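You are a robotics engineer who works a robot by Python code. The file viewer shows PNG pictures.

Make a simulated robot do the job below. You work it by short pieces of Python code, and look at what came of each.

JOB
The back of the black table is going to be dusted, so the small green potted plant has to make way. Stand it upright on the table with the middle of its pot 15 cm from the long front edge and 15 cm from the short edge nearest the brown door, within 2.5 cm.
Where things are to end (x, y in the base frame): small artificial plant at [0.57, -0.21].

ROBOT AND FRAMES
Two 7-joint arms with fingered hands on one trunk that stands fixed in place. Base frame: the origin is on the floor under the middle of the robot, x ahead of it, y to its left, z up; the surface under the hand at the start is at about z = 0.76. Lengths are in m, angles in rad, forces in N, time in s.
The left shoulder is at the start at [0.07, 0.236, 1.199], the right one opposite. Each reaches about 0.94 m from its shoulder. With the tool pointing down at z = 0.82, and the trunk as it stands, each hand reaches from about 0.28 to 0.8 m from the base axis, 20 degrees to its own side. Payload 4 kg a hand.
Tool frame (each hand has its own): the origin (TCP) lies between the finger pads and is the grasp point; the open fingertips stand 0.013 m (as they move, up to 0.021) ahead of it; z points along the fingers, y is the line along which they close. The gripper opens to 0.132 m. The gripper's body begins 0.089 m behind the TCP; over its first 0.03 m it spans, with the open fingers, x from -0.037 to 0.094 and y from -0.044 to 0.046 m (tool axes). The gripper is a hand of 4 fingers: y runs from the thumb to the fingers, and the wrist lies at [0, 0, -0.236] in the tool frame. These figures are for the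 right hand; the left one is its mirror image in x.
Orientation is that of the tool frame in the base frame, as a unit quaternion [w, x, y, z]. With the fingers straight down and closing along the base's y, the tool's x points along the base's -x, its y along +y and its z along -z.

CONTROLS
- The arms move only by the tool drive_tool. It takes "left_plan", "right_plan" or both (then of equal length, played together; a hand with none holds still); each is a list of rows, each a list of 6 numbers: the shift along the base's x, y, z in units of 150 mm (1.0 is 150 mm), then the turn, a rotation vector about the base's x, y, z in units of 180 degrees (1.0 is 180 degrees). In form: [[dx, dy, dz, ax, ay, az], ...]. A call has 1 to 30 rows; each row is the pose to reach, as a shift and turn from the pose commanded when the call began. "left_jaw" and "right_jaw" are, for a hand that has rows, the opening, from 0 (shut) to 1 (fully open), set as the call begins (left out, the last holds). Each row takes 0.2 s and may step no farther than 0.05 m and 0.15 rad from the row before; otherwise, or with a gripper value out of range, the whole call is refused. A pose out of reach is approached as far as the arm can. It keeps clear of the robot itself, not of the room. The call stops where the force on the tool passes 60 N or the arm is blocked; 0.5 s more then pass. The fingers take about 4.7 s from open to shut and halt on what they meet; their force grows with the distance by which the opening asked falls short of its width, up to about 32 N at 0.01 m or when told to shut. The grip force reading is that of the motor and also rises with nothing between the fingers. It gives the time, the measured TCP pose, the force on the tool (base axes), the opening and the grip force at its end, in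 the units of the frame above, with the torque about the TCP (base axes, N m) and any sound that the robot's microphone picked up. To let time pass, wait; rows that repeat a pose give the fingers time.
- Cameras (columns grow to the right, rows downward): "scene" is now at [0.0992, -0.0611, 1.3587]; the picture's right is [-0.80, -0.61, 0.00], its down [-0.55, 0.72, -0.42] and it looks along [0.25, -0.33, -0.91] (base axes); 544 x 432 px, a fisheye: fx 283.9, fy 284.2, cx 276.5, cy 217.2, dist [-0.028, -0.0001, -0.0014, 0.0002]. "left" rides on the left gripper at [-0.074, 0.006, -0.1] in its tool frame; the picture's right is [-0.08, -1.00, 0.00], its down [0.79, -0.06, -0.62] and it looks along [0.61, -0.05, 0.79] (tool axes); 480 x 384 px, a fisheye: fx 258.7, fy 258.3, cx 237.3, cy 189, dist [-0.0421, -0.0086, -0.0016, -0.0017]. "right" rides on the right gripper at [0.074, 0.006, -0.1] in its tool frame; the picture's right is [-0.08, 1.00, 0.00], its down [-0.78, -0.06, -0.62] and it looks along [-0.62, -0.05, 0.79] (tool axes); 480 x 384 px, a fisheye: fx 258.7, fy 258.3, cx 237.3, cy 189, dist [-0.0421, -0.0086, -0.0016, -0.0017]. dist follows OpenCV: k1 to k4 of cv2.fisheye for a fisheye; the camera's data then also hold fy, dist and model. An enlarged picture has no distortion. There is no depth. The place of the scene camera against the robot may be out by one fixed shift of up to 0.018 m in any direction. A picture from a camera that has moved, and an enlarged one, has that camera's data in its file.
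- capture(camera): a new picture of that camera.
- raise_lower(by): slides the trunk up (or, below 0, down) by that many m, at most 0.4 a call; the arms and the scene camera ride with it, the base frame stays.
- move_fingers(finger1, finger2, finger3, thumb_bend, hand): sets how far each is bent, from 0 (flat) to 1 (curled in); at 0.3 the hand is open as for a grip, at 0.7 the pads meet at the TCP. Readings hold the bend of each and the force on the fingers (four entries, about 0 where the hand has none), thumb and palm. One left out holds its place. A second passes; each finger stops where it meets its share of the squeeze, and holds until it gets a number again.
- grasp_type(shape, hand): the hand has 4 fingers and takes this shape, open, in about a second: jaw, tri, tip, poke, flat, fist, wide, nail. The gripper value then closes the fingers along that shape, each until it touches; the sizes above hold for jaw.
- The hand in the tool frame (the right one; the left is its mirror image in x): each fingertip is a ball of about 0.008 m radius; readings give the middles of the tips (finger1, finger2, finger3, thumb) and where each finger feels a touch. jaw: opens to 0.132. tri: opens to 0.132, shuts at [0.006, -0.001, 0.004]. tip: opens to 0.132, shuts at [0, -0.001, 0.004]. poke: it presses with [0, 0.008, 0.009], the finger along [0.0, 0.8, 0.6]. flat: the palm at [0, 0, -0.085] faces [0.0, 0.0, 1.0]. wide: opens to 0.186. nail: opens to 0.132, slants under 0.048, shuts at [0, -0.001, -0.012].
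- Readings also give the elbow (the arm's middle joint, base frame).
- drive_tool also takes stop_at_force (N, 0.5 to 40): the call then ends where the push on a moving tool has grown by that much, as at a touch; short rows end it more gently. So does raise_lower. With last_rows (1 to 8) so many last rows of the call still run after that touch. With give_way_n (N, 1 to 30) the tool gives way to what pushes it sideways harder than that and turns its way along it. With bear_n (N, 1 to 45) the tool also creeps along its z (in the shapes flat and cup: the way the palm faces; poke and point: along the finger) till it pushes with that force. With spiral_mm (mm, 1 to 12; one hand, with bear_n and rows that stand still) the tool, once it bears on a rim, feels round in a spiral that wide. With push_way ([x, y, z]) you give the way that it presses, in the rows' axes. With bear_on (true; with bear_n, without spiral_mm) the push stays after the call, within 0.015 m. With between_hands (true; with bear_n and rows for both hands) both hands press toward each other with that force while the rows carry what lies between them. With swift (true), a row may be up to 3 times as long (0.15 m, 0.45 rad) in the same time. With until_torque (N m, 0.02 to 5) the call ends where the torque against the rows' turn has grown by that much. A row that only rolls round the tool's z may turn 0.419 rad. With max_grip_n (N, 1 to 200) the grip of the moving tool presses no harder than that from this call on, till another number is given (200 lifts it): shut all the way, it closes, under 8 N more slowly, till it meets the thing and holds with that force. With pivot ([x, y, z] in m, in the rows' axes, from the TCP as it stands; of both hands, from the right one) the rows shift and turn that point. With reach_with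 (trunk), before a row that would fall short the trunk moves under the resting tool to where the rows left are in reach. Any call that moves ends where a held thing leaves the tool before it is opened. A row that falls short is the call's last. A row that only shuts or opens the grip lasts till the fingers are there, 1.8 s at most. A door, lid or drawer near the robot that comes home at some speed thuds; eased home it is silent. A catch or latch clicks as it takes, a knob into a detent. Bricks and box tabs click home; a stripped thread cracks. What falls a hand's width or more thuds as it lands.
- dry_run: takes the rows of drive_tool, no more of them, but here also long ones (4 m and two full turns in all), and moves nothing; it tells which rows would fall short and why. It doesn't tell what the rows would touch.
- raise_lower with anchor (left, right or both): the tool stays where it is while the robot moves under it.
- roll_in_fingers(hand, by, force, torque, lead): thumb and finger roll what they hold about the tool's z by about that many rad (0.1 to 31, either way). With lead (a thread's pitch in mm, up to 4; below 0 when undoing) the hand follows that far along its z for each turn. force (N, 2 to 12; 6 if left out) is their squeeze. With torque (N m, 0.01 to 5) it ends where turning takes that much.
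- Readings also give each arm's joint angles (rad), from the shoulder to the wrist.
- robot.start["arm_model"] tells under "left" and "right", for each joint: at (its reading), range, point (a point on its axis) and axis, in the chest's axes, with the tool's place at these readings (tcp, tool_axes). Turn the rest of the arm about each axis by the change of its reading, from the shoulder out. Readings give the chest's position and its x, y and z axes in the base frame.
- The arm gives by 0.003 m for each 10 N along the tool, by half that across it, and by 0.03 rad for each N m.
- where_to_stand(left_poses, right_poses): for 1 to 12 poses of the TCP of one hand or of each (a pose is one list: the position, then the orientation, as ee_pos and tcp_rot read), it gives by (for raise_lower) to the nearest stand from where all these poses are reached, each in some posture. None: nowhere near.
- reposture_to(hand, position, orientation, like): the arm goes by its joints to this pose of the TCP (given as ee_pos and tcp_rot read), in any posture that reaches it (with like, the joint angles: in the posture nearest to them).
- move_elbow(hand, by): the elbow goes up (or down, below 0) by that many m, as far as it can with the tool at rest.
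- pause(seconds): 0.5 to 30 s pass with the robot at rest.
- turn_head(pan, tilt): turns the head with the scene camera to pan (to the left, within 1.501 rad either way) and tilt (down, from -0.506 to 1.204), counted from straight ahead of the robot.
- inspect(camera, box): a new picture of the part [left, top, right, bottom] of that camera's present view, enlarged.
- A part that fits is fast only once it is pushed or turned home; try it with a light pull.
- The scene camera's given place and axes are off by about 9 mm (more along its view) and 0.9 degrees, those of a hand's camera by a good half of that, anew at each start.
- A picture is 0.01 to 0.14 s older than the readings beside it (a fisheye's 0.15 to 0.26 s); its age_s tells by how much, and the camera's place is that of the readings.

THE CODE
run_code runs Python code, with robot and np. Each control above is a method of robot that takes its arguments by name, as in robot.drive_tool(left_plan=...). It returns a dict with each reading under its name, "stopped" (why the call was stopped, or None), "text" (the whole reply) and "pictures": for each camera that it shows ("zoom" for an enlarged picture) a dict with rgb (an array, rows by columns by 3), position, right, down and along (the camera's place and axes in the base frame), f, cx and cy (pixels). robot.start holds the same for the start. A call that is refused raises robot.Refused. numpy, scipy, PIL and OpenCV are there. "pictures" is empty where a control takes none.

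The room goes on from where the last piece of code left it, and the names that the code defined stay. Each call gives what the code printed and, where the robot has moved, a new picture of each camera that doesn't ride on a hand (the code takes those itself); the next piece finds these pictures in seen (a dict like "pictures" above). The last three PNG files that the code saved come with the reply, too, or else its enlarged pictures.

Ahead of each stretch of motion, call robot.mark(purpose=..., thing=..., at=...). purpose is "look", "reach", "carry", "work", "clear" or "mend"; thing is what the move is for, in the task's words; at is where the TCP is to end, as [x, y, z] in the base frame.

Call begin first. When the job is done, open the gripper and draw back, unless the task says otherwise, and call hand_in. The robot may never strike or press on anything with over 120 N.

Request:
begin()

```text
The code runs in /workdir/runs/start0.
time_s: 0.0
left_ee_pos: [0.5587, -0.0409, 1.0736]
left_tcp_rot: [-0.001, 0.0, 1.0, 0.0]
left_ft_force: [-0.5, 0.2, 0.0]
left_ft_torque: [0.02, 0.01, 0.01]
left_grip_width: 0.1316
left_finger_force: 0.1
left_shape: jaw
left_bend: [0.3, 0.3, 0.3, 0.3]
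left_finger forces: [0.1, 0.0, 0.0, 0.1, 0.1, 0.0]
left_fingertips: [[-0.0237, 0.0741, 0.0045], [0.0006, 0.0735, 0.0051], [0.0229, 0.0735, 0.0047], [-0.0003, -0.0763, 0.0034]]
left_joint angles: [2.152, -0.058, -1.911, 1.194, -1.459, 0.67, -1.953]
left_elbow: [0.3655, 0.1844, 1.3794]
right_ee_pos: [0.4699, -0.5133, 1.056]
right_tcp_rot: [-0.001, 0.0, 1.0, 0.0]
right_ft_force: [0.6, 0.3, 0.0]
right_ft_torque: [-0.01, 0.03, -0.02]
right_grip_width: 0.132
right_finger_force: 0.0
right_shape: jaw
right_bend: [0.3, 0.3, 0.3, 0.3]
right_finger forces: [0.0, 0.1, 0.0, 0.0, 0.0, 0.0]
right_fingertips: [[0.0228, 0.074, 0.0043], [0.0007, 0.0738, 0.0049], [-0.0226, 0.0727, 0.004], [0.0, -0.075, 0.0036]]
right_joint angles: [-0.344, 2.236, 0.248, 1.649, -1.335, 0.6, 0.354]
right_elbow: [0.1735, -0.5043, 1.3959]
trunk travel left (down, up): [-0.678, 0.262]
chest position: [0.0051, -0.0029, 1.1985]
chest axes: [[1.0, 0.0, -0.0034], [0.0, 1.0, 0.002], [0.0034, -0.002, 1.0]]
head pan, tilt: [-0.92, 1.136]
at 0 s; pictures: scene
```

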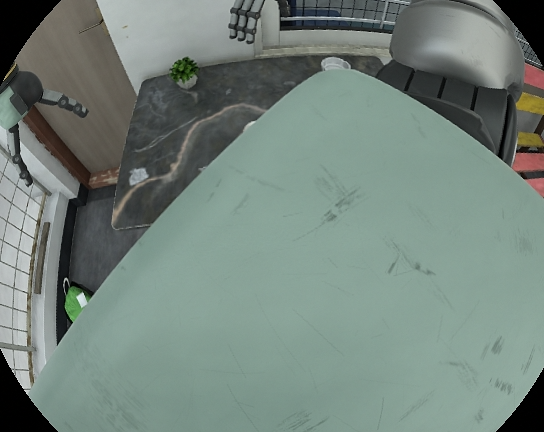

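```python
from PIL import Image
import json
print({k:(v if k not in('pictures','text') else None) for k,v in robot.start.items()})
def save(p,name,scale=1):
    im=Image.fromarray(p['rgb'].astype(np.uint8))
    if scale!=1: im=im.resize((int(im.width*scale),int(im.height*scale)),Image.LANCZOS)
    im.save(name)
def meta(p): return {k:v for k,v in p.items() if k!='rgb'}
S0=robot.start['pictures']['scene']; print(meta(S0))
r=robot.capture(camera='right'); R0=r['pictures']['right']; print(meta(R0))
r=robot.capture(camera='left'); L0=r['pictures']['left']; print(meta(L0))
save(S0,'s0.png',2);save(R0,'r0.png',2);save(L0,'l0.png',2)
```

```text
{'stopped': None, 'text': None, 'time_s': 0.0, 'left_ee_pos': [0.5587, -0.0409, 1.0736], 'left_tcp_rot': [-0.001, 0.0, 1.0, 0.0], 'left_ft_force': [-0.5, 0.2, 0.0], 'left_ft_torque': [0.02, 0.01, 0.01], 'left_grip_width': 0.1316, 'left_finger_force': 0.1, 'left_shape': 'jaw', 'left_bend': [0.3, 0.3, 0.3, 0.3], 'left_finger forces': [0.1, 0.0, 0.0, 0.1, 0.1, 0.0], 'left_fingertips': [[-0.0237, 0.0741, 0.0045], [0.0006, 0.0735, 0.0051], [0.0229, 0.0735, 0.0047], [-0.0003, -0.0763, 0.0034]], 'left_joint angles': [2.152, -0.058, -1.911, 1.194, -1.459, 0.67, -1.953], 'left_elbow': [0.3655, 0.1844, 1.3794], 'right_ee_pos': [0.4699, -0.5133, 1.056], 'right_tcp_rot': [-0.001, 0.0, 1.0, 0.0], 'right_ft_force': [0.6, 0.3, 0.0], 'right_ft_torque': [-0.01, 0.03, -0.02], 'right_grip_width': 0.132, 'right_finger_force': 0.0, 'right_shape': 'jaw', 'right_bend': [0.3, 0.3, 0.3, 0.3], 'right_finger forces': [0.0, 0.1, 0.0, 0.0, 0.0, 0.0], 'right_fingertips': [[0.0228, 0.074, 0.0043], [0.0007, 0.0738, 0.0049], [-0.0226, 0.0727, 0.004], [0.0, -0.075, 0.0036]], 'right_joint angles': [-0.344, 2.236, 0.248, 1.649, -1.335, 0.6, 0.354], 'right_elbow': [0.1735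, -0.5043, 1.3959], 'trunk travel left (down, up)': [-0.678, 0.262], 'chest position': [0.0051, -0.0029, 1.1985], 'chest axes': [[1.0, 0.0, -0.0034], [0.0, 1.0, 0.002], [0.0034, -0.002, 1.0]], 'head pan, tilt': [-0.92, 1.136], 'pictures': None, 'arm_model': {'left': {'at': [2.15182, -0.05794, -1.91061, 1.19328, -1.45997, 0.67108, -1.9539], 'range': [[-1.15192, 2.96706], [-0.40143, 2.56563], [-2.56563, 2.56563], [0.03491, 2.51327], [-1.46608, 1.46608], [-2.00713, 2.00713], [-3.00197, 3.00197]], 'point': [[0.0659, 0.1647, 0.0002], [0.0659, 0.2379, 0.0], [0.1527, 0.232, 0.0574], [0.3595, 0.1887, 0.1818], [0.5042, -0.0533, 0.1786], [0.5498, -0.0352, 0.1173], [0.5501, -0.0354, 0.0623]], 'axis': [[0.0, -1.0, 0.002], [-0.5518, 0.0017, 0.834], [-0.8326, 0.0567, -0.551], [0.5363, 0.3311, -0.7764], [-0.7229, -0.2945, -0.625], [-0.3736, 0.9276, -0.0049], [-0.0057, 0.003, 1.0]], 'slides': [False, False, False, False, False, False, False], 'tcp': [0.5511, -0.0359, -0.119], 'tool_axes': [[-1.0, 0.0002, -0.0057], [0.0002, 1.0, -0.003], [0.0057, -0.003, -1.0]]}, 'right': {'at': [-0.34453, 2.23507, 0.24784, 1.64986, -1.33448, 0.60074, 0.35465], 'range': [[-1.15192, 2.96706], [-0.40143, 2.56563], [-2.56563, 2.56563], [0.03491, 2.51327], [-1.46608, 1.46608], [-2.00713, 2.00713], [-3.00197, 3.00197]], 'point': [[0.0659, -0.1598, 0.0008], [0.0659, -0.2331, 0.001], [0.0874, -0.315, 0.0617], [0.1682, -0.5015, 0.1988], [0.4458, -0.4661, 0.164], [0.4615, -0.5079, 0.0995], [0.4619, -0.5081, 0.0445]], 'axis': [[0.0, -1.0, 0.002], [-0.9424, 0.0007, 0.3346], [0.2063, -0.7862, 0.5825], [0.0242, 0.5992, 0.8002], [0.2829, -0.7718, 0.5694], [0.9379, 0.347, 0.0044], [0.0059, -0.0032, -1.0]], 'slides': [False, False, False, False, False, False, False], 'tcp': [0.4629, -0.5087, -0.1369], 'tool_axes': [[-1.0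, 0.0003, -0.0059], [0.0003, 1.0, -0.0032], [0.0059, -0.0032, -1.0]]}}}
{'position': array([ 0.0992, -0.0611,  1.3587]), 'right': array([-0.7952, -0.6063,  0.0015]), 'down': array([-0.5515,  0.7223, -0.4172]), 'along': array([ 0.2519, -0.3326, -0.9088]), 'f': 283.9, 'cx': 276.5, 'cy': 217.2, 'fy': 284.2, 'dist': array([-0.028 , -0.0001, -0.0014,  0.0002]), 'model': 'fisheye', 'age_s': 0.197}
{'position': array([ 0.3972, -0.5076,  1.1573]), 'right': array([7.72e-02, 9.97e-01, 4.00e-04]), 'down': array([ 0.786 , -0.0611,  0.6153]), 'along': array([ 0.6135, -0.0471, -0.7883]), 'f': 258.7, 'cx': 237.3, 'cy': 189.0, 'fy': 258.3, 'dist': array([-0.0421, -0.0086, -0.0016, -0.0017]), 'model': 'fisheye', 'age_s': 0.183}
{'position': array([ 0.6325, -0.0333,  1.1735]), 'right': array([ 7.75e-02, -9.97e-01, -7.00e-04]), 'down': array([-0.7848, -0.0615,  0.6166]), 'along': array([-0.6147, -0.0472, -0.7872]), 'f': 258.7, 'cx': 237.3, 'cy': 189.0, 'fy': 258.3, 'dist': array([-0.0421, -0.0086, -0.0016, -0.0017]), 'model': 'fisheye', 'age_s': 0.227}
at 0 s; pictures: s0.png, r0.png, l0.png
```

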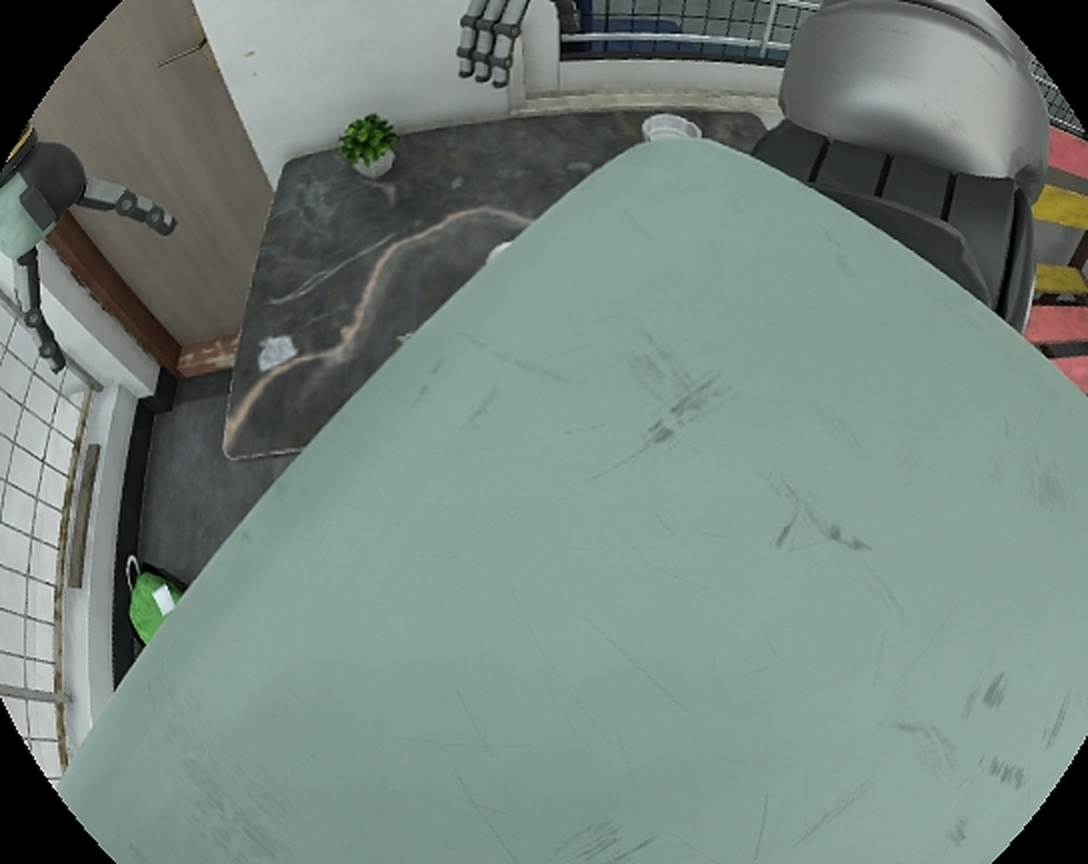

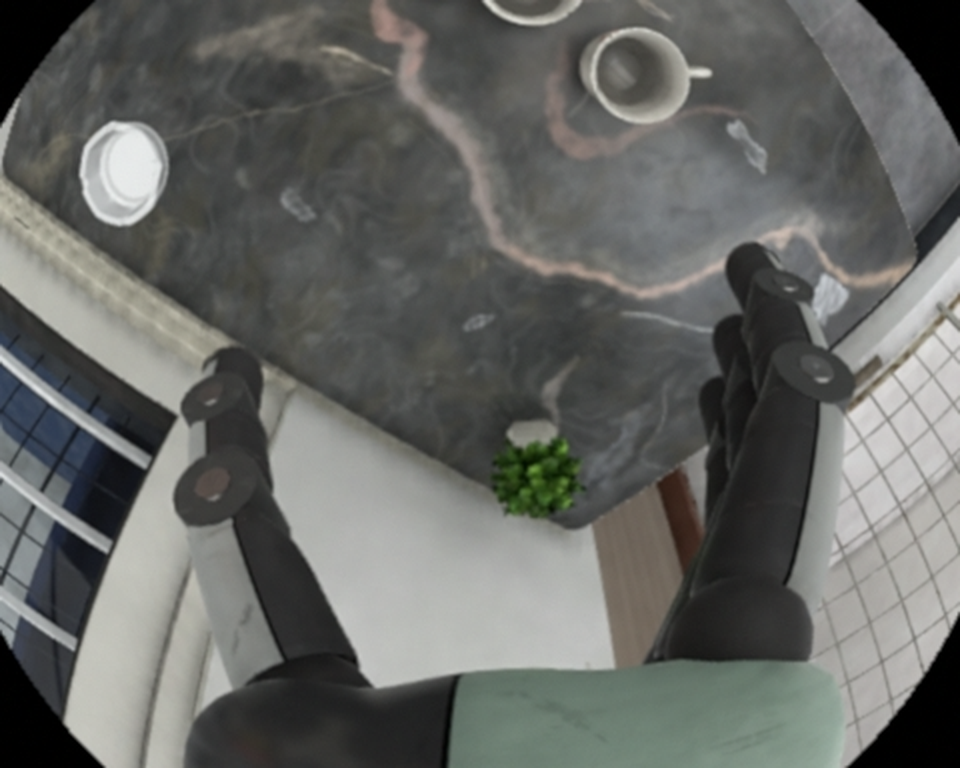

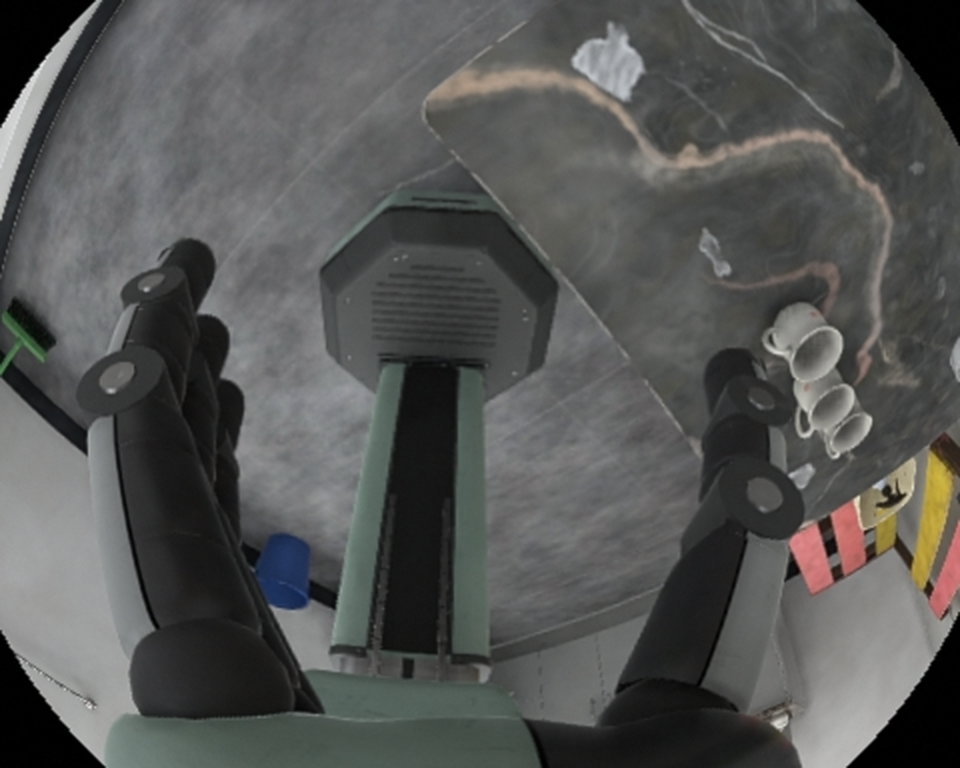

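```python
import cv2
def ray(p,u,v):
    fx=p['f'];fy=p.get('fy',fx)
    if p.get('model')=='fisheye':
        K=np.array([[fx,0,p['cx']],[0,fy,p['cy']],[0,0,1.]])
        x=(u-p['cx'])/fx;y=(v-p['cy'])/fy;td=np.hypot(x,y);k=p['dist'];t=td
        for _ in range(30):
            f=t*(1+k[0]*t**2+k[1]*t**4+k[2]*t**6+k[3]*t**8)-td
            df=1+3*k[0]*t**2+5*k[1]*t**4+7*k[2]*t**6+9*k[3]*t**8
            t-=f/df
        s=np.sin(t)/max(td,1e-9); d=np.array([x*s,y*s,np.cos(t)])
    else:
        d=np.array([(u-p['cx'])/fx,(v-p['cy'])/fy,1.])
    w=d[0]*np.array(p['right'])+d[1]*np.array(p['down'])+d[2]*np.array(p['along'])
    return np.array(p['position']),w/np.linalg.norm(w)
def onz(p,u,v,z=0.76):
    o,d=ray(p,u,v);return o+d*(z-o[2])/d[2]
def proj(p,X):
    d=np.array(X)-p['position'];x,y,z=d@p['right'],d@p['down'],d@p['along']
    fx=p['f'];fy=p.get('fy',fx)
    if p.get('model')=='fisheye':
        r=np.hypot(x,y);t=np.arctan2(r,z);k=p['dist'];td=t*(1+k[0]*t**2+k[1]*t**4+k[2]*t**6+k[3]*t**8)
        return np.array([p['cx']+fx*td*x/r,p['cy']+fy*td*y/r])
    return np.array([p['cx']+fx*x/z,p['cy']+fy*y/z])
def tri(*rs):
    A=np.zeros((3,3));b=np.zeros(3)
    for o,d in rs:
        M=np.eye(3)-np.outer(d,d);A+=M;b+=M@o
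    X=np.linalg.solve(A,b)
    return X,[np.linalg.norm(np.cross(X-o,d)) for o,d in rs]
np.set_printoptions(precision=4,suppress=True)
print('foliage',tri(ray(S0,184,70),ray(R0,268.5,239)))
print('front corner',tri(ray(S0,112,229),ray(L0,210,54)), onz(S0,112,229),onz(L0,210,54),onz(R0,459,130))
print('back corner',tri(ray(S0,143,80),ray(R0,288,266)),onz(S0,143,80),onz(R0,288,266))
print('paint patch',tri(ray(S0,138.5,176),ray(L0,304.5,31),ray(R0,415,148)))
print('front edge',onz(L0,313,178),onz(L0,349,227),onz(R0,395,0))
print('mug',tri(ray(R0,320,38),ray(L0,409,177)))
r=robot.inspect(camera='scene',box=[154,45,214,100]); ZS=r['pictures']['zoom']; print(meta(ZS),ZS['rgb'].shape)
r=robot.inspect(camera='right',box=[228,195,308,275]); ZR=r['pictures']['zoom']; print(meta(ZR),ZR['rgb'].shape)
save(ZS,'zs.png',1.5);save(ZR,'zr.png',1.5)
```

```text
foliage (array([ 0.7747, -0.4761,  0.8456]), [np.float64(0.009019376905520729), np.float64(0.009019376905520867)])
front corner (array([0.5755, 0.0044, 0.7705]), [np.float64(8.584037916198717e-05), np.float64(8.58403791619878e-05)]) [0.5841 0.0057 0.76  ] [0.5741 0.0053 0.76  ] [ 0.5732 -0.0063  0.76  ]
back corner (array([ 0.9795, -0.4155,  0.7738]), [np.float64(0.010315271693108556), np.float64(0.01031527169310877)]) [ 1.0196 -0.4288  0.76  ] [ 0.9815 -0.4148  0.76  ]
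paint patch (array([ 0.6318, -0.1438,  0.7614]), [np.float64(0.009001625574261195), np.float64(0.005993317438328006), np.float64(0.006582803742269806)])
front edge [ 0.3499 -0.2091  0.76  ] [ 0.21   -0.3485  0.76  ] [ 0.3286 -0.2391  0.76  ]
mug (array([ 0.4173, -0.3999,  0.8192]), [np.float64(0.0037385454374319394), np.float64(0.003738545437432009)])
{'position': array([ 0.0992, -0.0611,  1.3587]), 'right': array([-0.7952, -0.6063,  0.0015]), 'down': array([-0.5515,  0.7223, -0.4172]), 'along': array([ 0.2519, -0.3326, -0.9088]), 'f': 1703.6, 'cx': 941.6, 'cy': 1308.1, 'age_s': 0.197} (544, 544, 3)
{'position': array([ 0.3972, -0.5076,  1.1573]), 'right': array([0.0772, 0.997 , 0.0004]), 'down': array([ 0.786 , -0.0611,  0.6153]), 'along': array([ 0.6135, -0.0471, -0.7883]), 'f': 1430.8, 'cx': 56.4, 'cy': -33.6, 'age_s': 0.183} (480, 480, 3)
at 0 s; pictures: zs.png, zr.png
```

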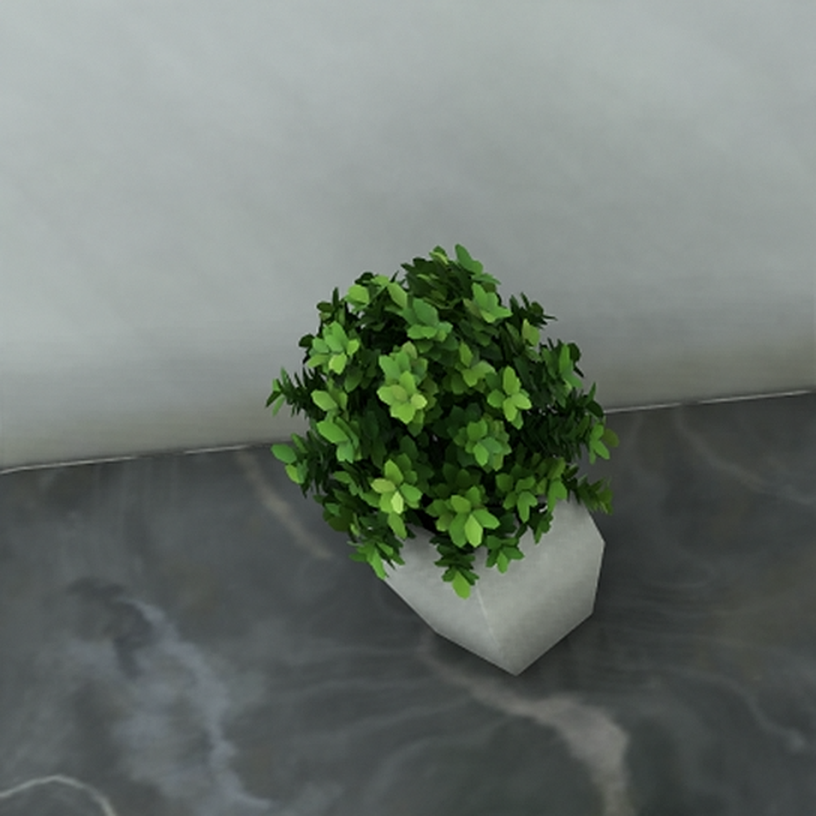

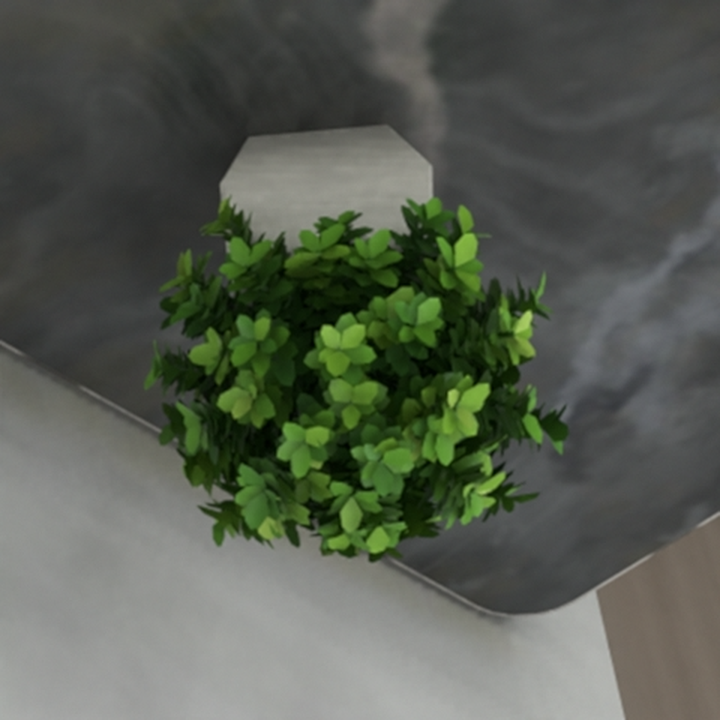

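```python
for n,p,pts in [('R',ZR,[(247,137),(388,125)]),('S',ZS,[(440,633),(518,675),(593,613)])]:
    for u,v in pts: print(n,onz(p,u/1.5,v/1.5),onz(p,u/1.5,v/1.5,0.77))
for n,p,pts in [('R',ZR,[(220,185),(433,166)]),('S',ZS,[(604,543),(383,578),(480,600)])]:
    for u,v in pts: print(n,'wide',onz(p,u/1.5,v/1.5,0.79),onz(p,u/1.5,v/1.5,0.80),onz(p,u/1.5,v/1.5,0.81))
print(tri(ray(ZR,388/1.5,125/1.5),ray(ZS,518/1.5,675/1.5)))
print(tri(ray(ZR,247/1.5,137/1.5),ray(ZS,593/1.5,613/1.5)))
print(tri(ray(ZR,220/1.5,185/1.5),ray(ZS,604/1.5,543/1.5)))
print('foliage R',[onz(ZR,u/1.5,v/1.5,0.845) for u,v in [(145,380),(568,430),(350,560),(340,212)]])
print('back edge R',[onz(ZR,u/1.5,v/1.5,0.76) for u,v in [(0,342),(160,431),(480,609),(600,589),(720,512)]])
print('back edge S',[onz(ZS,u/1.5,v/1.5,0.76) for u,v in [(0,470),(816,392)]])
print('back edge R0',[onz(R0,u/2,v/2,0.76) for u,v in [(3,176),(295,380),(490,485)]])
r=robot.inspect(camera='scene',box=[172,68,202,95]); ZS2=r['pictures']['zoom']
r=robot.inspect(camera='right',box=[248,203,286,235]); ZR2=r['pictures']['zoom']
r=robot.inspect(camera='scene',box=[90,30,310,240]); ZS3=r['pictures']['zoom']
save(ZS2,'zs.png',1.5);save(ZR2,'zr.png',1.5);save(ZS3,'zs3.png',1.5)
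```

```text
R [ 0.7693 -0.4952  0.76  ] [ 0.7599 -0.4955  0.77  ]
R [ 0.768  -0.4598  0.76  ] [ 0.7586 -0.461   0.77  ]
S [ 0.8267 -0.4741  0.76  ] [ 0.8146 -0.4672  0.77  ]
S [ 0.7911 -0.4757  0.76  ] [ 0.7795 -0.4688  0.77  ]
S [ 0.7926 -0.5125  0.76  ] [ 0.7811 -0.505   0.77  ]
R wide [ 0.7562 -0.503   0.79  ] [ 0.7465 -0.5031  0.8   ] [ 0.7367 -0.5032  0.81  ]
R wide [ 0.7539 -0.4527  0.79  ] [ 0.7442 -0.4542  0.8   ] [ 0.7345 -0.4557  0.81  ]
S wide [ 0.7788 -0.5159  0.79  ] [ 0.7669 -0.5079  0.8   ] [ 0.7549 -0.4999  0.81  ]
S wide [ 0.824  -0.4602  0.79  ] [ 0.8112 -0.4532  0.8   ] [ 0.7985 -0.4462  0.81  ]
S wide [ 0.7913 -0.472   0.79  ] [ 0.7791 -0.4648  0.8   ] [ 0.767  -0.4576  0.81  ]
(array([ 0.7585, -0.4603,  0.7796]), [np.float64(0.0066219560580372885), np.float64(0.0066219560580372825)])
(array([ 0.7581, -0.4944,  0.7814]), [np.float64(0.006559782685200091), np.float64(0.006559782685200054)])
(array([ 0.7512, -0.5018,  0.8046]), [np.float64(0.0066977617148907586), np.float64(0.006697761714890925)])
foliage R [array([ 0.7604, -0.5223,  0.845 ]), array([ 0.7846, -0.429 ,  0.845 ]), array([ 0.8283, -0.4776,  0.845 ]), array([ 0.712 , -0.4795,  0.845 ])]
back edge R [array([ 0.8406, -0.565 ,  0.76  ]), array([ 0.8814, -0.5234,  0.76  ]), array([ 0.9736, -0.4295,  0.76  ]), array([ 0.9661, -0.3932,  0.76  ]), array([ 0.931 , -0.3605,  0.76  ])]
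back edge S [array([ 1.0102, -0.438 ,  0.76  ]), array([ 0.8112, -0.6434,  0.76  ])]
back edge R0 [array([ 0.3765, -1.0393,  0.76  ]), array([ 0.6947, -0.7149,  0.76  ]), array([ 0.8685, -0.5256,  0.76  ])]
at 0 s; pictures: zs.png, zr.png, zs3.png
```

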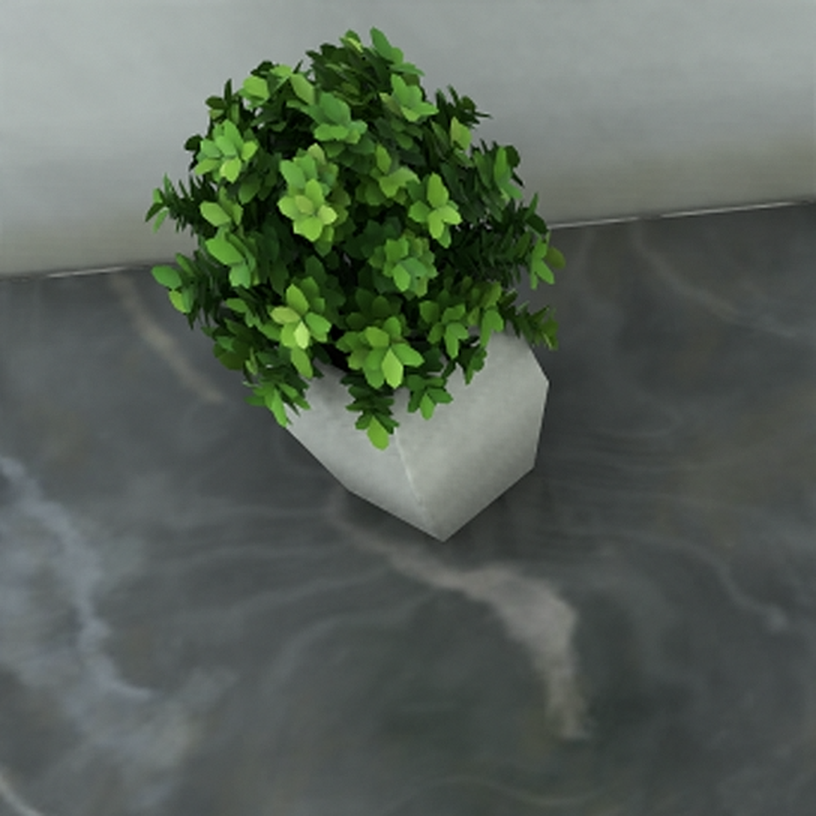

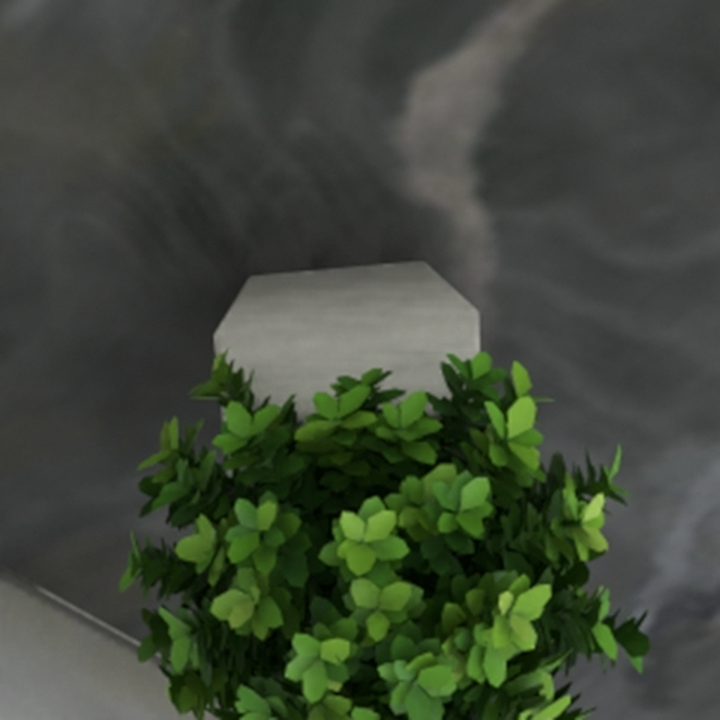

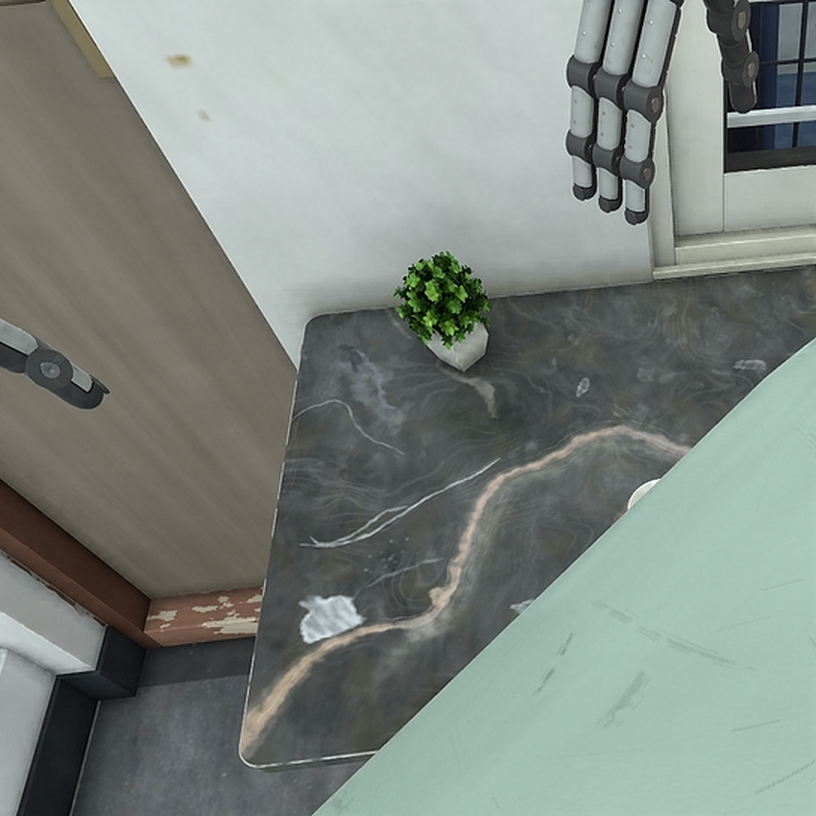

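```python
from scipy.spatial.transform import Rotation as Rot
def Rq(q): return Rot.from_quat([q[1],q[2],q[3],q[0]])
def qR(R): x,y,z,w=R.as_quat(); return [w,x,y,z]
st=robot.start
P0=np.array(st['right_ee_pos']);Q0=Rq(st['right_tcp_rot'])
def overlay(p,pts,name,scale=2,rad=None):
    im=cv2.resize(p['rgb'].astype(np.uint8),None,fx=scale,fy=scale,interpolation=cv2.INTER_CUBIC)
    for X in pts:
        u=(proj(p,X)+0.5)*scale-0.5
        cv2.circle(im,tuple(int(round(a)) for a in u),2,(255,0,0),-1)
        if rad:
            d=np.array(X)-p['position'];d/=np.linalg.norm(d);a=np.cross(d,[0.1,0.2,1]);a/=np.linalg.norm(a);b=np.cross(d,a)
            c=np.array([(proj(p,X+rad*(a*np.cos(t)+b*np.sin(t)))+0.5)*scale-0.5 for t in np.linspace(0,6.283,40)])
            cv2.polylines(im,[c.round().astype(np.int32)],True,(255,255,0),1)
    Image.fromarray(im).save(name)
overlay(R0,[P0+Q0.apply(t) for t in [[0.023,0.074,0.005],[0,0.074,0.005],[-0.023,0.074,0.005],[0,-0.076,0.004]]],'o.png',2,0.008)
overlay(ZS3,[[0.57,-0.21,0.76]],'o2.png',1.5,0.05)
# finger joints in tool frame
def ontool(p,P,Q,u,v,x):
    o,d=ray(p,u,v);o=Q.inv().apply(o-P);d=Q.inv().apply(d);return o+d*(x-o[0])/d[0]
print([ontool(R0,P0,Q0,u/2,v/2,x) for u,v,x in [(205,400,0.011),(212,484,0.011),(789,287,0.033),(815,368,0.033)]])
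def Rtool(th,yaw=0):
    return Rot.from_euler('z',yaw,degrees=True)*Rot.from_euler('y',-(90-th),degrees=True)*Rq([0,0,1,0])
def row(P,Q,Pa,Qa): return list((np.array(P)-Pa)/0.15)+list((Q*Qa.inv()).as_rotvec()/np.pi)
G=Rtool(40,2)
poses=[([0.70,-0.48,0.85],G),([0.782,-0.477,0.795],G),([0.77,-0.465,0.845],G),([0.566,-0.21,0.845],G),([0.566,-0.21,0.795],G),([0.48,-0.213,0.86],G),([0.45,-0.24,0.93],G)]
r=robot.dry_run(right_plan=[row(p,q,P0,Q0) for p,q in poses]);print(r['text'])
```

```text
[array([ 0.011 , -0.0586, -0.0239]), array([ 0.011 , -0.0465, -0.0482]), array([ 0.033 ,  0.0598, -0.029 ]), array([ 0.033 ,  0.051 , -0.0526])]
right hand would fall short: row 2, 3, 5, 6, 7 (row 2: joint 1 at its end (1 is at the shoulder); short by 0.074 m and 0.0 rad; the last pose is in reach with the trunk moved by 0.1 m; with reach_with the robot looks for a place from which the rows are in reach)
right fingertips at the last pose, as now bent (base frame): [[0.436, -0.165, 0.91], [0.45, -0.164, 0.928], [0.465, -0.164, 0.946], [0.455, -0.313, 0.929]]
at 0 s; pictures: scene, o.png, o2.png
```

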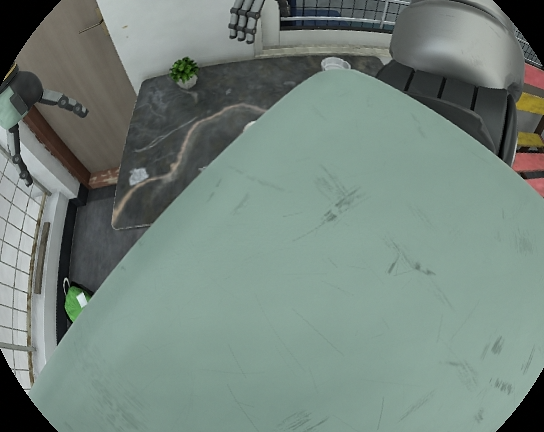

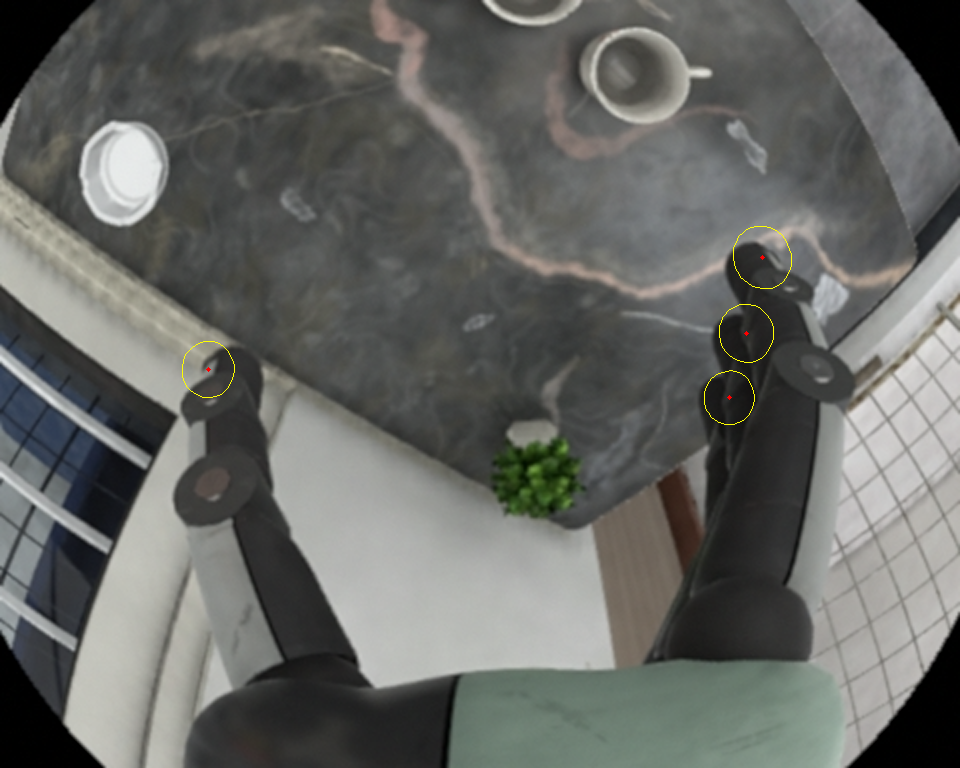

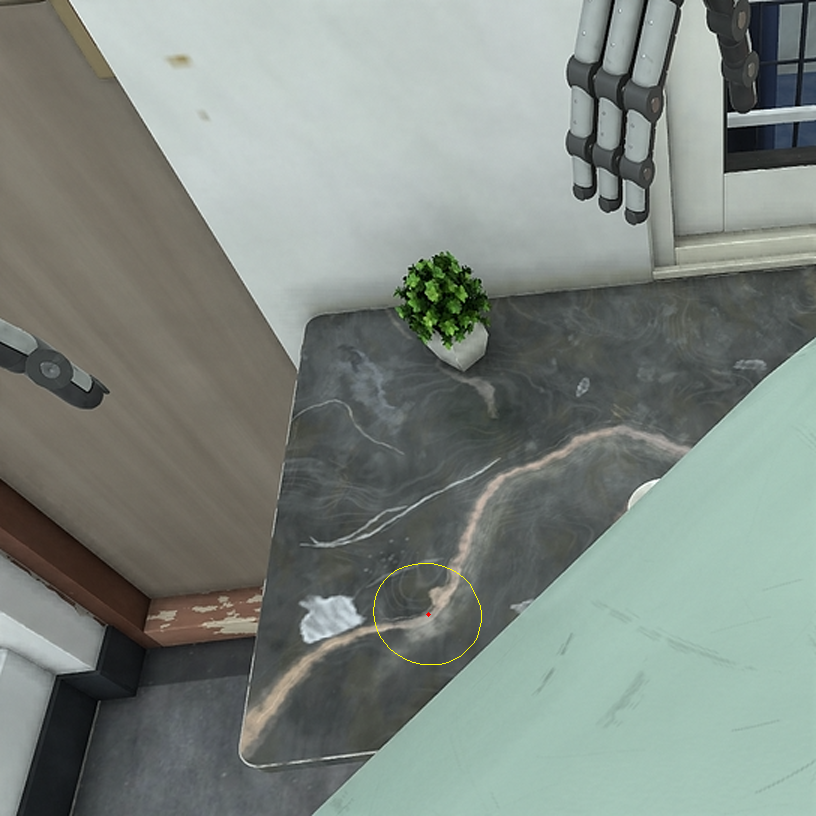

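```python
from scipy.optimize import least_squares
AM=st['arm_model']
CH=np.array(st['chest position']);CA=np.array(st['chest axes']).T
def fk(q,hand='right',dz=0):
    m=AM[hand];R=np.eye(3);t=np.zeros(3);pts=[]
    for i in range(7):
        a=np.array(m['axis'][i]);a=a/np.linalg.norm(a);p=np.array(m['point'][i])
        pts.append(R@p+t)
        Ri=cv2.Rodrigues(a*(q[i]-m['at'][i]))[0]
        t=t+R@(p-Ri@p);R=R@Ri
    P=R@np.array(m['tcp'])+t;T=R@np.array(m['tool_axes']).T
    o=CH+[0,0,dz]
    return CA@P+o,CA@T,[CA@p+o for p in pts]
def ik(P,Q,q0,hand='right',dz=0,w=0.002):
    rg=np.array(AM[hand]['range']);Qm=Q.as_matrix();q0=np.array(q0)
    def f(q):
        p,T,_=fk(q,hand,dz)
        return np.r_[p-P,0.3*Rot.from_matrix(T@Qm.T).as_rotvec(),w*(q-q0)]
    s=least_squares(f,np.clip(q0,rg[:,0]+1e-3,rg[:,1]-1e-3),bounds=(rg[:,0],rg[:,1]),max_nfev=60)
    return s.x,np.linalg.norm(s.fun[:6])
q0=np.array(st['right_joint angles']);print(fk(q0)[0],fk(q0)[2][3])
rg=np.array(AM['right']['range']);rng=np.random.default_rng(0)
for name,Q in [('A',Rtool(40,2)),('B',Rtool(25,2)*Rot.from_euler('z',np.pi))]:
  for P in ([0.782,-0.477,0.795],[0.566,-0.21,0.795]):
    print(name,P)
    sols=[]
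    for k in range(25):
        q,e=ik(np.array(P),Q,rng.uniform(rg[:,0],rg[:,1]))
        if e<0.002: sols.append(q)
    for q in sorted(sols,key=lambda q:fk(q)[2][3][2]): print('  ',q.round(2),fk(q)[2][3].round(2))
```

```text
[ 0.4678 -0.5117  1.0597] [ 0.174  -0.5046  1.396 ]
A [0.782, -0.477, 0.795]
   [ 0.59  0.29  0.44  1.02 -0.59 -0.8  -1.52] [ 0.28 -0.35  0.94]
   [ 0.58  0.44  0.19  1.   -0.65 -0.66 -1.22] [ 0.27 -0.39  0.95]
   [ 0.58  0.52  0.05  1.   -0.66 -0.58 -1.08] [ 0.26 -0.41  0.96]
   [ 0.63  0.67 -0.28  1.01 -0.63 -0.42 -0.79] [ 0.26 -0.45  0.99]
   [ 0.96 -0.12  1.22  1.08  0.21 -1.01 -2.99] [ 0.36 -0.22  1.01]
   [ 0.96 -0.12  1.22  1.08  0.22 -1.01 -3.  ] [ 0.36 -0.22  1.01]
   [ 0.69  0.76 -0.5   1.02 -0.59 -0.34 -0.62] [ 0.26 -0.46  1.01]
   [ 0.83  0.87 -0.88  1.04 -0.49 -0.22 -0.37] [ 0.26 -0.49  1.05]
   [ 0.84  0.87 -0.91  1.04 -0.49 -0.22 -0.35] [ 0.26 -0.49  1.05]
   [ 1.01  0.93 -1.27  1.06 -0.39 -0.14 -0.15] [ 0.27 -0.5   1.08]
   [ 1.3  -0.08  1.76  1.02  0.6  -0.79  2.48] [ 0.41 -0.24  1.1 ]
   [ 1.32 -0.07  1.8   1.01  0.61 -0.76  2.43] [ 0.41 -0.24  1.11]
   [ 1.33 -0.07  1.82  1.01  0.62 -0.75  2.41] [ 0.41 -0.24  1.11]
   [ 1.31  0.93 -1.86  1.08 -0.2  -0.07  0.17] [ 0.29 -0.5   1.13]
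   [ 1.47  0.88 -2.18  1.09 -0.09 -0.05  0.35] [ 0.31 -0.49  1.16]
   [ 1.62  0.78 -2.57  1.09  0.08 -0.05  0.61] [ 0.33 -0.47  1.18]
   [ 1.63  0.22  2.57  1.02  0.6  -0.36  1.64] [ 0.41 -0.33  1.19]
A [0.566, -0.21, 0.795]
   [-0.16  0.22 -0.19  2.11  0.05 -1.06 -1.35] [ 0.05 -0.31  0.86]
   [ 0.06  0.72 -0.57  2.11 -0.01 -1.06 -0.7 ] [ 0.11 -0.45  0.93]
   [ 0.27  0.89 -0.84  2.11 -0.04 -1.06 -0.42] [ 0.16 -0.49  0.98]
   [ 0.95  1.03 -1.62  2.11 -0.08 -1.05  0.07] [ 0.24 -0.52  1.08]
   [ 1.12  1.01 -1.81  2.11 -0.09 -1.05  0.18] [ 0.26 -0.51  1.1 ]
   [ 1.25  0.99 -1.95  2.11 -0.09 -1.05  0.26] [ 0.27 -0.51  1.12]
   [ 1.36  0.96 -2.08  2.11 -0.09 -1.04  0.34] [ 0.28 -0.5   1.14]
   [ 1.36  0.96 -2.09  2.11 -0.1  -1.04  0.35] [ 0.29 -0.5   1.14]
   [ 1.58  0.85 -2.35  2.11 -0.1  -1.04  0.55] [ 0.32 -0.48  1.18]
   [ 1.71  0.74 -2.52  2.11 -0.1  -1.03  0.7 ] [ 0.34 -0.46  1.21]
   [ 1.74  0.7  -2.57  2.11 -0.1  -1.03  0.76] [ 0.35 -0.45  1.22]
B [0.782, -0.477, 0.795]
   [ 0.51  0.21  0.58  1.04 -0.6  -0.51  1.47] [ 0.26 -0.33  0.92]
   [ 0.53  0.17  0.67  1.04 -0.6  -0.55  1.38] [ 0.26 -0.31  0.92]
   [ 0.59  0.09  0.82  1.04 -0.6  -0.63  1.21] [ 0.28 -0.29  0.92]
   [ 0.44  0.4   0.25  1.06 -0.53 -0.35  1.81] [ 0.23 -0.38  0.93]
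   [ 0.65  0.02  0.98  1.05 -0.58 -0.71  1.04] [ 0.29 -0.27  0.93]
   [ 0.43  0.52  0.03  1.07 -0.46 -0.26  2.02] [ 0.22 -0.41  0.94]
   [ 0.69 -0.02  1.07  1.05 -0.56 -0.76  0.92] [ 0.31 -0.26  0.94]
   [ 0.75 -0.06  1.18  1.06 -0.52 -0.81  0.78] [ 0.32 -0.24  0.95]
   [ 0.78 -0.08  1.24  1.06 -0.49 -0.84  0.7 ] [ 0.32 -0.24  0.96]
   [ 0.8  -0.09  1.28  1.07 -0.47 -0.86  0.64] [ 0.33 -0.23  0.96]
   [ 0.54  0.81 -0.6   1.1  -0.2  -0.12  2.54] [ 0.22 -0.47  1.  ]
   [ 1.   -0.15  1.58  1.1  -0.24 -0.96  0.17] [ 0.36 -0.21  1.01]
   [ 0.84  0.95 -1.26  1.11  0.03 -0.1   2.94] [ 0.25 -0.5   1.05]
   [ 0.9   0.96 -1.37  1.11  0.07 -0.1   3.  ] [ 0.25 -0.5   1.06]
   [ 0.9   0.96 -1.37  1.11  0.07 -0.1   3.  ] [ 0.25 -0.5   1.06]
   [ 1.26 -0.11  1.96  1.1   0.16 -0.98 -0.53] [ 0.4  -0.23  1.08]
   [ 1.18  0.95 -1.9   1.1   0.23 -0.13 -3.  ] [ 0.28 -0.5   1.1 ]
   [ 1.4  -0.    2.19  1.08  0.39 -0.91 -0.96] [ 0.41 -0.26  1.12]
   [ 1.45  0.83 -2.49  1.08  0.41 -0.23 -2.64] [ 0.31 -0.48  1.14]
   [ 1.48  0.8  -2.57  1.08  0.43 -0.24 -2.59] [ 0.32 -0.47  1.15]
   [ 1.54  0.21  2.57  1.05  0.57 -0.73 -1.5 ] [ 0.41 -0.33  1.16]
B [0.566, -0.21, 0.795]
   [-0.3   0.11 -0.14  2.07  0.11 -0.63  1.61] [-0.   -0.27  0.86]
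   [-0.23  0.4  -0.37  2.07  0.32 -0.65  1.81] [ 0.02 -0.36  0.88]
   [-0.28 -0.4   0.24  2.07 -0.26 -0.64  1.28] [ 0.01 -0.11  0.88]
   [-0.28 -0.4   0.24  2.07 -0.26 -0.64  1.28] [ 0.01 -0.11  0.88]
   [ 0.13  0.82 -0.97  2.05  0.68 -0.75  2.15] [ 0.12 -0.47  0.95]
   [ 0.18  0.84 -1.03  2.05  0.71 -0.76  2.18] [ 0.13 -0.48  0.95]
   [ 0.23  0.86 -1.1   2.05  0.73 -0.77  2.21] [ 0.14 -0.48  0.96]
   [ 0.57  0.93 -1.53  2.04  0.87 -0.84  2.36] [ 0.2 -0.5  1. ]
at 0 s; pictures: none, as the robot has not moved
```

```python
nW=np.array([0.713,-0.701,0]);pW=np.array([0.8406,-0.565,0])
def walld(X): return (pW-X)@nW
box=np.array([[x,y,z] for x in(-0.04,0.04) for y in(-0.085,0.111) for z in(-0.138,0.013)]+[[0.094,y,z] for y in(-.045,.045) for z in(-.089,-.119)])
G=Rtool(40,2);zt=G.apply([0,0,1])
PG=np.array([0.782,-0.477,0.795])
PRE=PG-0.14*zt+[0,0,0.005];print(PRE)
for seed in ([0.3,0.7,-0.2,1.5,-0.6,-0.6,-0.7],[0.5,0.95,-0.7,1.5,-0.5,-0.5,-0.4],[0.8,1.1,-1.2,1.5,-0.5,-0.5,-0.1]):
    q1,e=ik(PRE,G,seed);print('target',q1.round(3),e,fk(q1)[2][3])
    for s in np.linspace(0,1,11):
        p,T,pts=fk(q0+(q1-q0)*s);B=p+box@T.T
        u=(PRE-P0)/np.linalg.norm(PRE-P0)
        print('  %.1f'%s,p.round(3),'z',T[:,2].round(2),'dev %.3f wall %.3f minz %.3f'%(np.linalg.norm(np.cross(p-P0,u)),walld(B).min(),B[:,2].min()),'elb',pts[3].round(2),'wr',pts[5].round(2))
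```

```text
[ 0.6748 -0.4807  0.89  ]
target [ 0.286  0.893  0.028  1.613 -0.925 -0.552 -0.396] 1.4447381238259104e-05 [ 0.1624 -0.507   0.9992]
  0.0 [ 0.468 -0.512  1.06 ] z [ 0. -0. -1.] dev 0.003 wall 0.215 minz 1.046 elb [ 0.17 -0.5   1.4 ] wr [ 0.47 -0.51  1.3 ]
  0.1 [ 0.479 -0.538  1.043] z [ 0.12  0.02 -0.99] dev 0.026 wall 0.187 minz 1.024 elb [ 0.15 -0.53  1.37] wr [ 0.45 -0.54  1.28]
  0.2 [ 0.493 -0.558  1.025] z [ 0.23  0.04 -0.97] dev 0.050 wall 0.162 minz 1.001 elb [ 0.13 -0.55  1.33] wr [ 0.44 -0.57  1.25]
  0.3 [ 0.508 -0.573  1.005] z [ 0.34  0.05 -0.94] dev 0.069 wall 0.140 minz 0.977 elb [ 0.12 -0.57  1.29] wr [ 0.43 -0.58  1.23]
  0.4 [ 0.526 -0.581  0.983] z [ 0.44  0.05 -0.9 ] dev 0.081 wall 0.121 minz 0.953 elb [ 0.11 -0.58  1.24] wr [ 0.42 -0.59  1.2 ]
  0.5 [ 0.546 -0.583  0.962] z [ 0.52  0.06 -0.85] dev 0.087 wall 0.107 minz 0.929 elb [ 0.1  -0.58  1.2 ] wr [ 0.42 -0.6   1.16]
  0.6 [ 0.568 -0.577  0.942] z [ 0.59  0.05 -0.8 ] dev 0.086 wall 0.095 minz 0.907 elb [ 0.1  -0.58  1.15] wr [ 0.43 -0.59  1.13]
  0.7 [ 0.593 -0.564  0.924] z [ 0.65  0.05 -0.76] dev 0.077 wall 0.088 minz 0.887 elb [ 0.11 -0.57  1.11] wr [ 0.44 -0.57  1.1 ]
  0.8 [ 0.619 -0.544  0.908] z [ 0.7   0.04 -0.71] dev 0.060 wall 0.084 minz 0.870 elb [ 0.12 -0.56  1.07] wr [ 0.45 -0.55  1.08]
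  0.9 [ 0.647 -0.516  0.897] z [ 0.74  0.03 -0.67] dev 0.034 wall 0.085 minz 0.858 elb [ 0.14 -0.53  1.03] wr [ 0.47 -0.52  1.06]
  1.0 [ 0.675 -0.481  0.89 ] z [ 0.77  0.03 -0.64] dev 0.000 wall 0.091 minz 0.851 elb [ 0.16 -0.51  1.  ] wr [ 0.49 -0.49  1.04]
target [ 0.493  1.223 -0.536  1.651 -0.654 -0.359 -0.104] 1.1060418533714531e-05 [ 0.1578 -0.5571  1.094 ]
  0.0 [ 0.468 -0.512  1.06 ] z [ 0. -0. -1.] dev 0.003 wall 0.215 minz 1.046 elb [ 0.17 -0.5   1.4 ] wr [ 0.47 -0.51  1.3 ]
  0.1 [ 0.475 -0.544  1.045] z [ 0.11  0.   -0.99] dev 0.032 wall 0.187 minz 1.027 elb [ 0.15 -0.53  1.37] wr [ 0.45 -0.54  1.28]
  0.2 [ 0.483 -0.569  1.026] z [ 0.21  0.01 -0.98] dev 0.061 wall 0.162 minz 1.004 elb [ 0.13 -0.55  1.35] wr [ 0.43 -0.57  1.26]
  0.3 [ 0.495 -0.587  1.004] z [ 0.3   0.01 -0.95] dev 0.084 wall 0.141 minz 0.979 elb [ 0.11 -0.56  1.32] wr [ 0.42 -0.59  1.23]
  0.4 [ 0.51  -0.597  0.981] z [ 0.39  0.02 -0.92] dev 0.099 wall 0.124 minz 0.952 elb [ 0.1  -0.57  1.29] wr [ 0.42 -0.6   1.2 ]
  0.5 [ 0.529 -0.599  0.957] z [ 0.47  0.02 -0.88] dev 0.106 wall 0.109 minz 0.926 elb [ 0.1  -0.58  1.25] wr [ 0.42 -0.6   1.17]
  0.6 [ 0.552 -0.592  0.935] z [ 0.54  0.02 -0.84] dev 0.104 wall 0.098 minz 0.901 elb [ 0.1  -0.58  1.22] wr [ 0.42 -0.6   1.13]
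  0.7 [ 0.579 -0.576  0.916] z [ 0.61  0.02 -0.79] dev 0.092 wall 0.090 minz 0.880 elb [ 0.11 -0.58  1.18] wr [ 0.43 -0.58  1.1 ]
  0.8 [ 0.609 -0.552  0.901] z [ 0.67  0.02 -0.74] dev 0.071 wall 0.086 minz 0.864 elb [ 0.12 -0.58  1.15] wr [ 0.45 -0.56  1.08]
  0.9 [ 0.642 -0.52   0.892] z [ 0.72  0.02 -0.69] dev 0.040 wall 0.086 minz 0.854 elb [ 0.14 -0.57  1.12] wr [ 0.47 -0.53  1.06]
  1.0 [ 0.675 -0.481  0.89 ] z [ 0.77  0.03 -0.64] dev 0.000 wall 0.091 minz 0.851 elb [ 0.16 -0.56  1.09] wr [ 0.49 -0.49  1.04]
target [ 0.883  1.328 -1.074  1.664 -0.52  -0.297  0.028] 6.672631366268042e-06 [ 0.1655 -0.5666  1.1403]
  0.0 [ 0.468 -0.512  1.06 ] z [ 0. -0. -1.] dev 0.003 wall 0.215 minz 1.046 elb [ 0.17 -0.5   1.4 ] wr [ 0.47 -0.51  1.3 ]
  0.1 [ 0.469 -0.554  1.048] z [ 0.11 -0.01 -0.99] dev 0.042 wall 0.185 minz 1.030 elb [ 0.14 -0.53  1.38] wr [ 0.44 -0.55  1.28]
  0.2 [ 0.471 -0.587  1.029] z [ 0.21 -0.01 -0.98] dev 0.078 wall 0.160 minz 1.008 elb [ 0.12 -0.54  1.36] wr [ 0.42 -0.59  1.26]
  0.3 [ 0.477 -0.61   1.005] z [ 0.3  -0.01 -0.95] dev 0.106 wall 0.140 minz 0.980 elb [ 0.1  -0.56  1.33] wr [ 0.41 -0.61  1.23]
  0.4 [ 0.489 -0.621  0.978] z [ 0.39 -0.01 -0.92] dev 0.125 wall 0.124 minz 0.949 elb [ 0.09 -0.57  1.3 ] wr [ 0.4  -0.62  1.2 ]
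  0.5 [ 0.507 -0.622  0.951] z [ 0.46 -0.   -0.89] dev 0.133 wall 0.111 minz 0.918 elb [ 0.08 -0.58  1.26] wr [ 0.4  -0.62  1.16]
  0.6 [ 0.533 -0.612  0.926] z [ 0.54  0.   -0.84] dev 0.129 wall 0.100 minz 0.890 elb [ 0.09 -0.58  1.23] wr [ 0.41 -0.61  1.13]
  0.7 [ 0.564 -0.591  0.905] z [ 0.6   0.01 -0.8 ] dev 0.114 wall 0.092 minz 0.868 elb [ 0.1  -0.58  1.2 ] wr [ 0.42 -0.59  1.09]
  0.8 [ 0.599 -0.561  0.892] z [ 0.66  0.01 -0.75] dev 0.086 wall 0.088 minz 0.853 elb [ 0.11 -0.58  1.18] wr [ 0.44 -0.56  1.07]
  0.9 [ 0.637 -0.524  0.886] z [ 0.71  0.02 -0.7 ] dev 0.048 wall 0.087 minz 0.847 elb [ 0.14 -0.58  1.16] wr [ 0.47 -0.53  1.05]
  1.0 [ 0.675 -0.481  0.89 ] z [ 0.77  0.03 -0.64] dev 0.000 wall 0.091 minz 0.851 elb [ 0.17 -0.57  1.14] wr [ 0.49 -0.49  1.04]
at 0 s; pictures: none, as the robot has not moved
```

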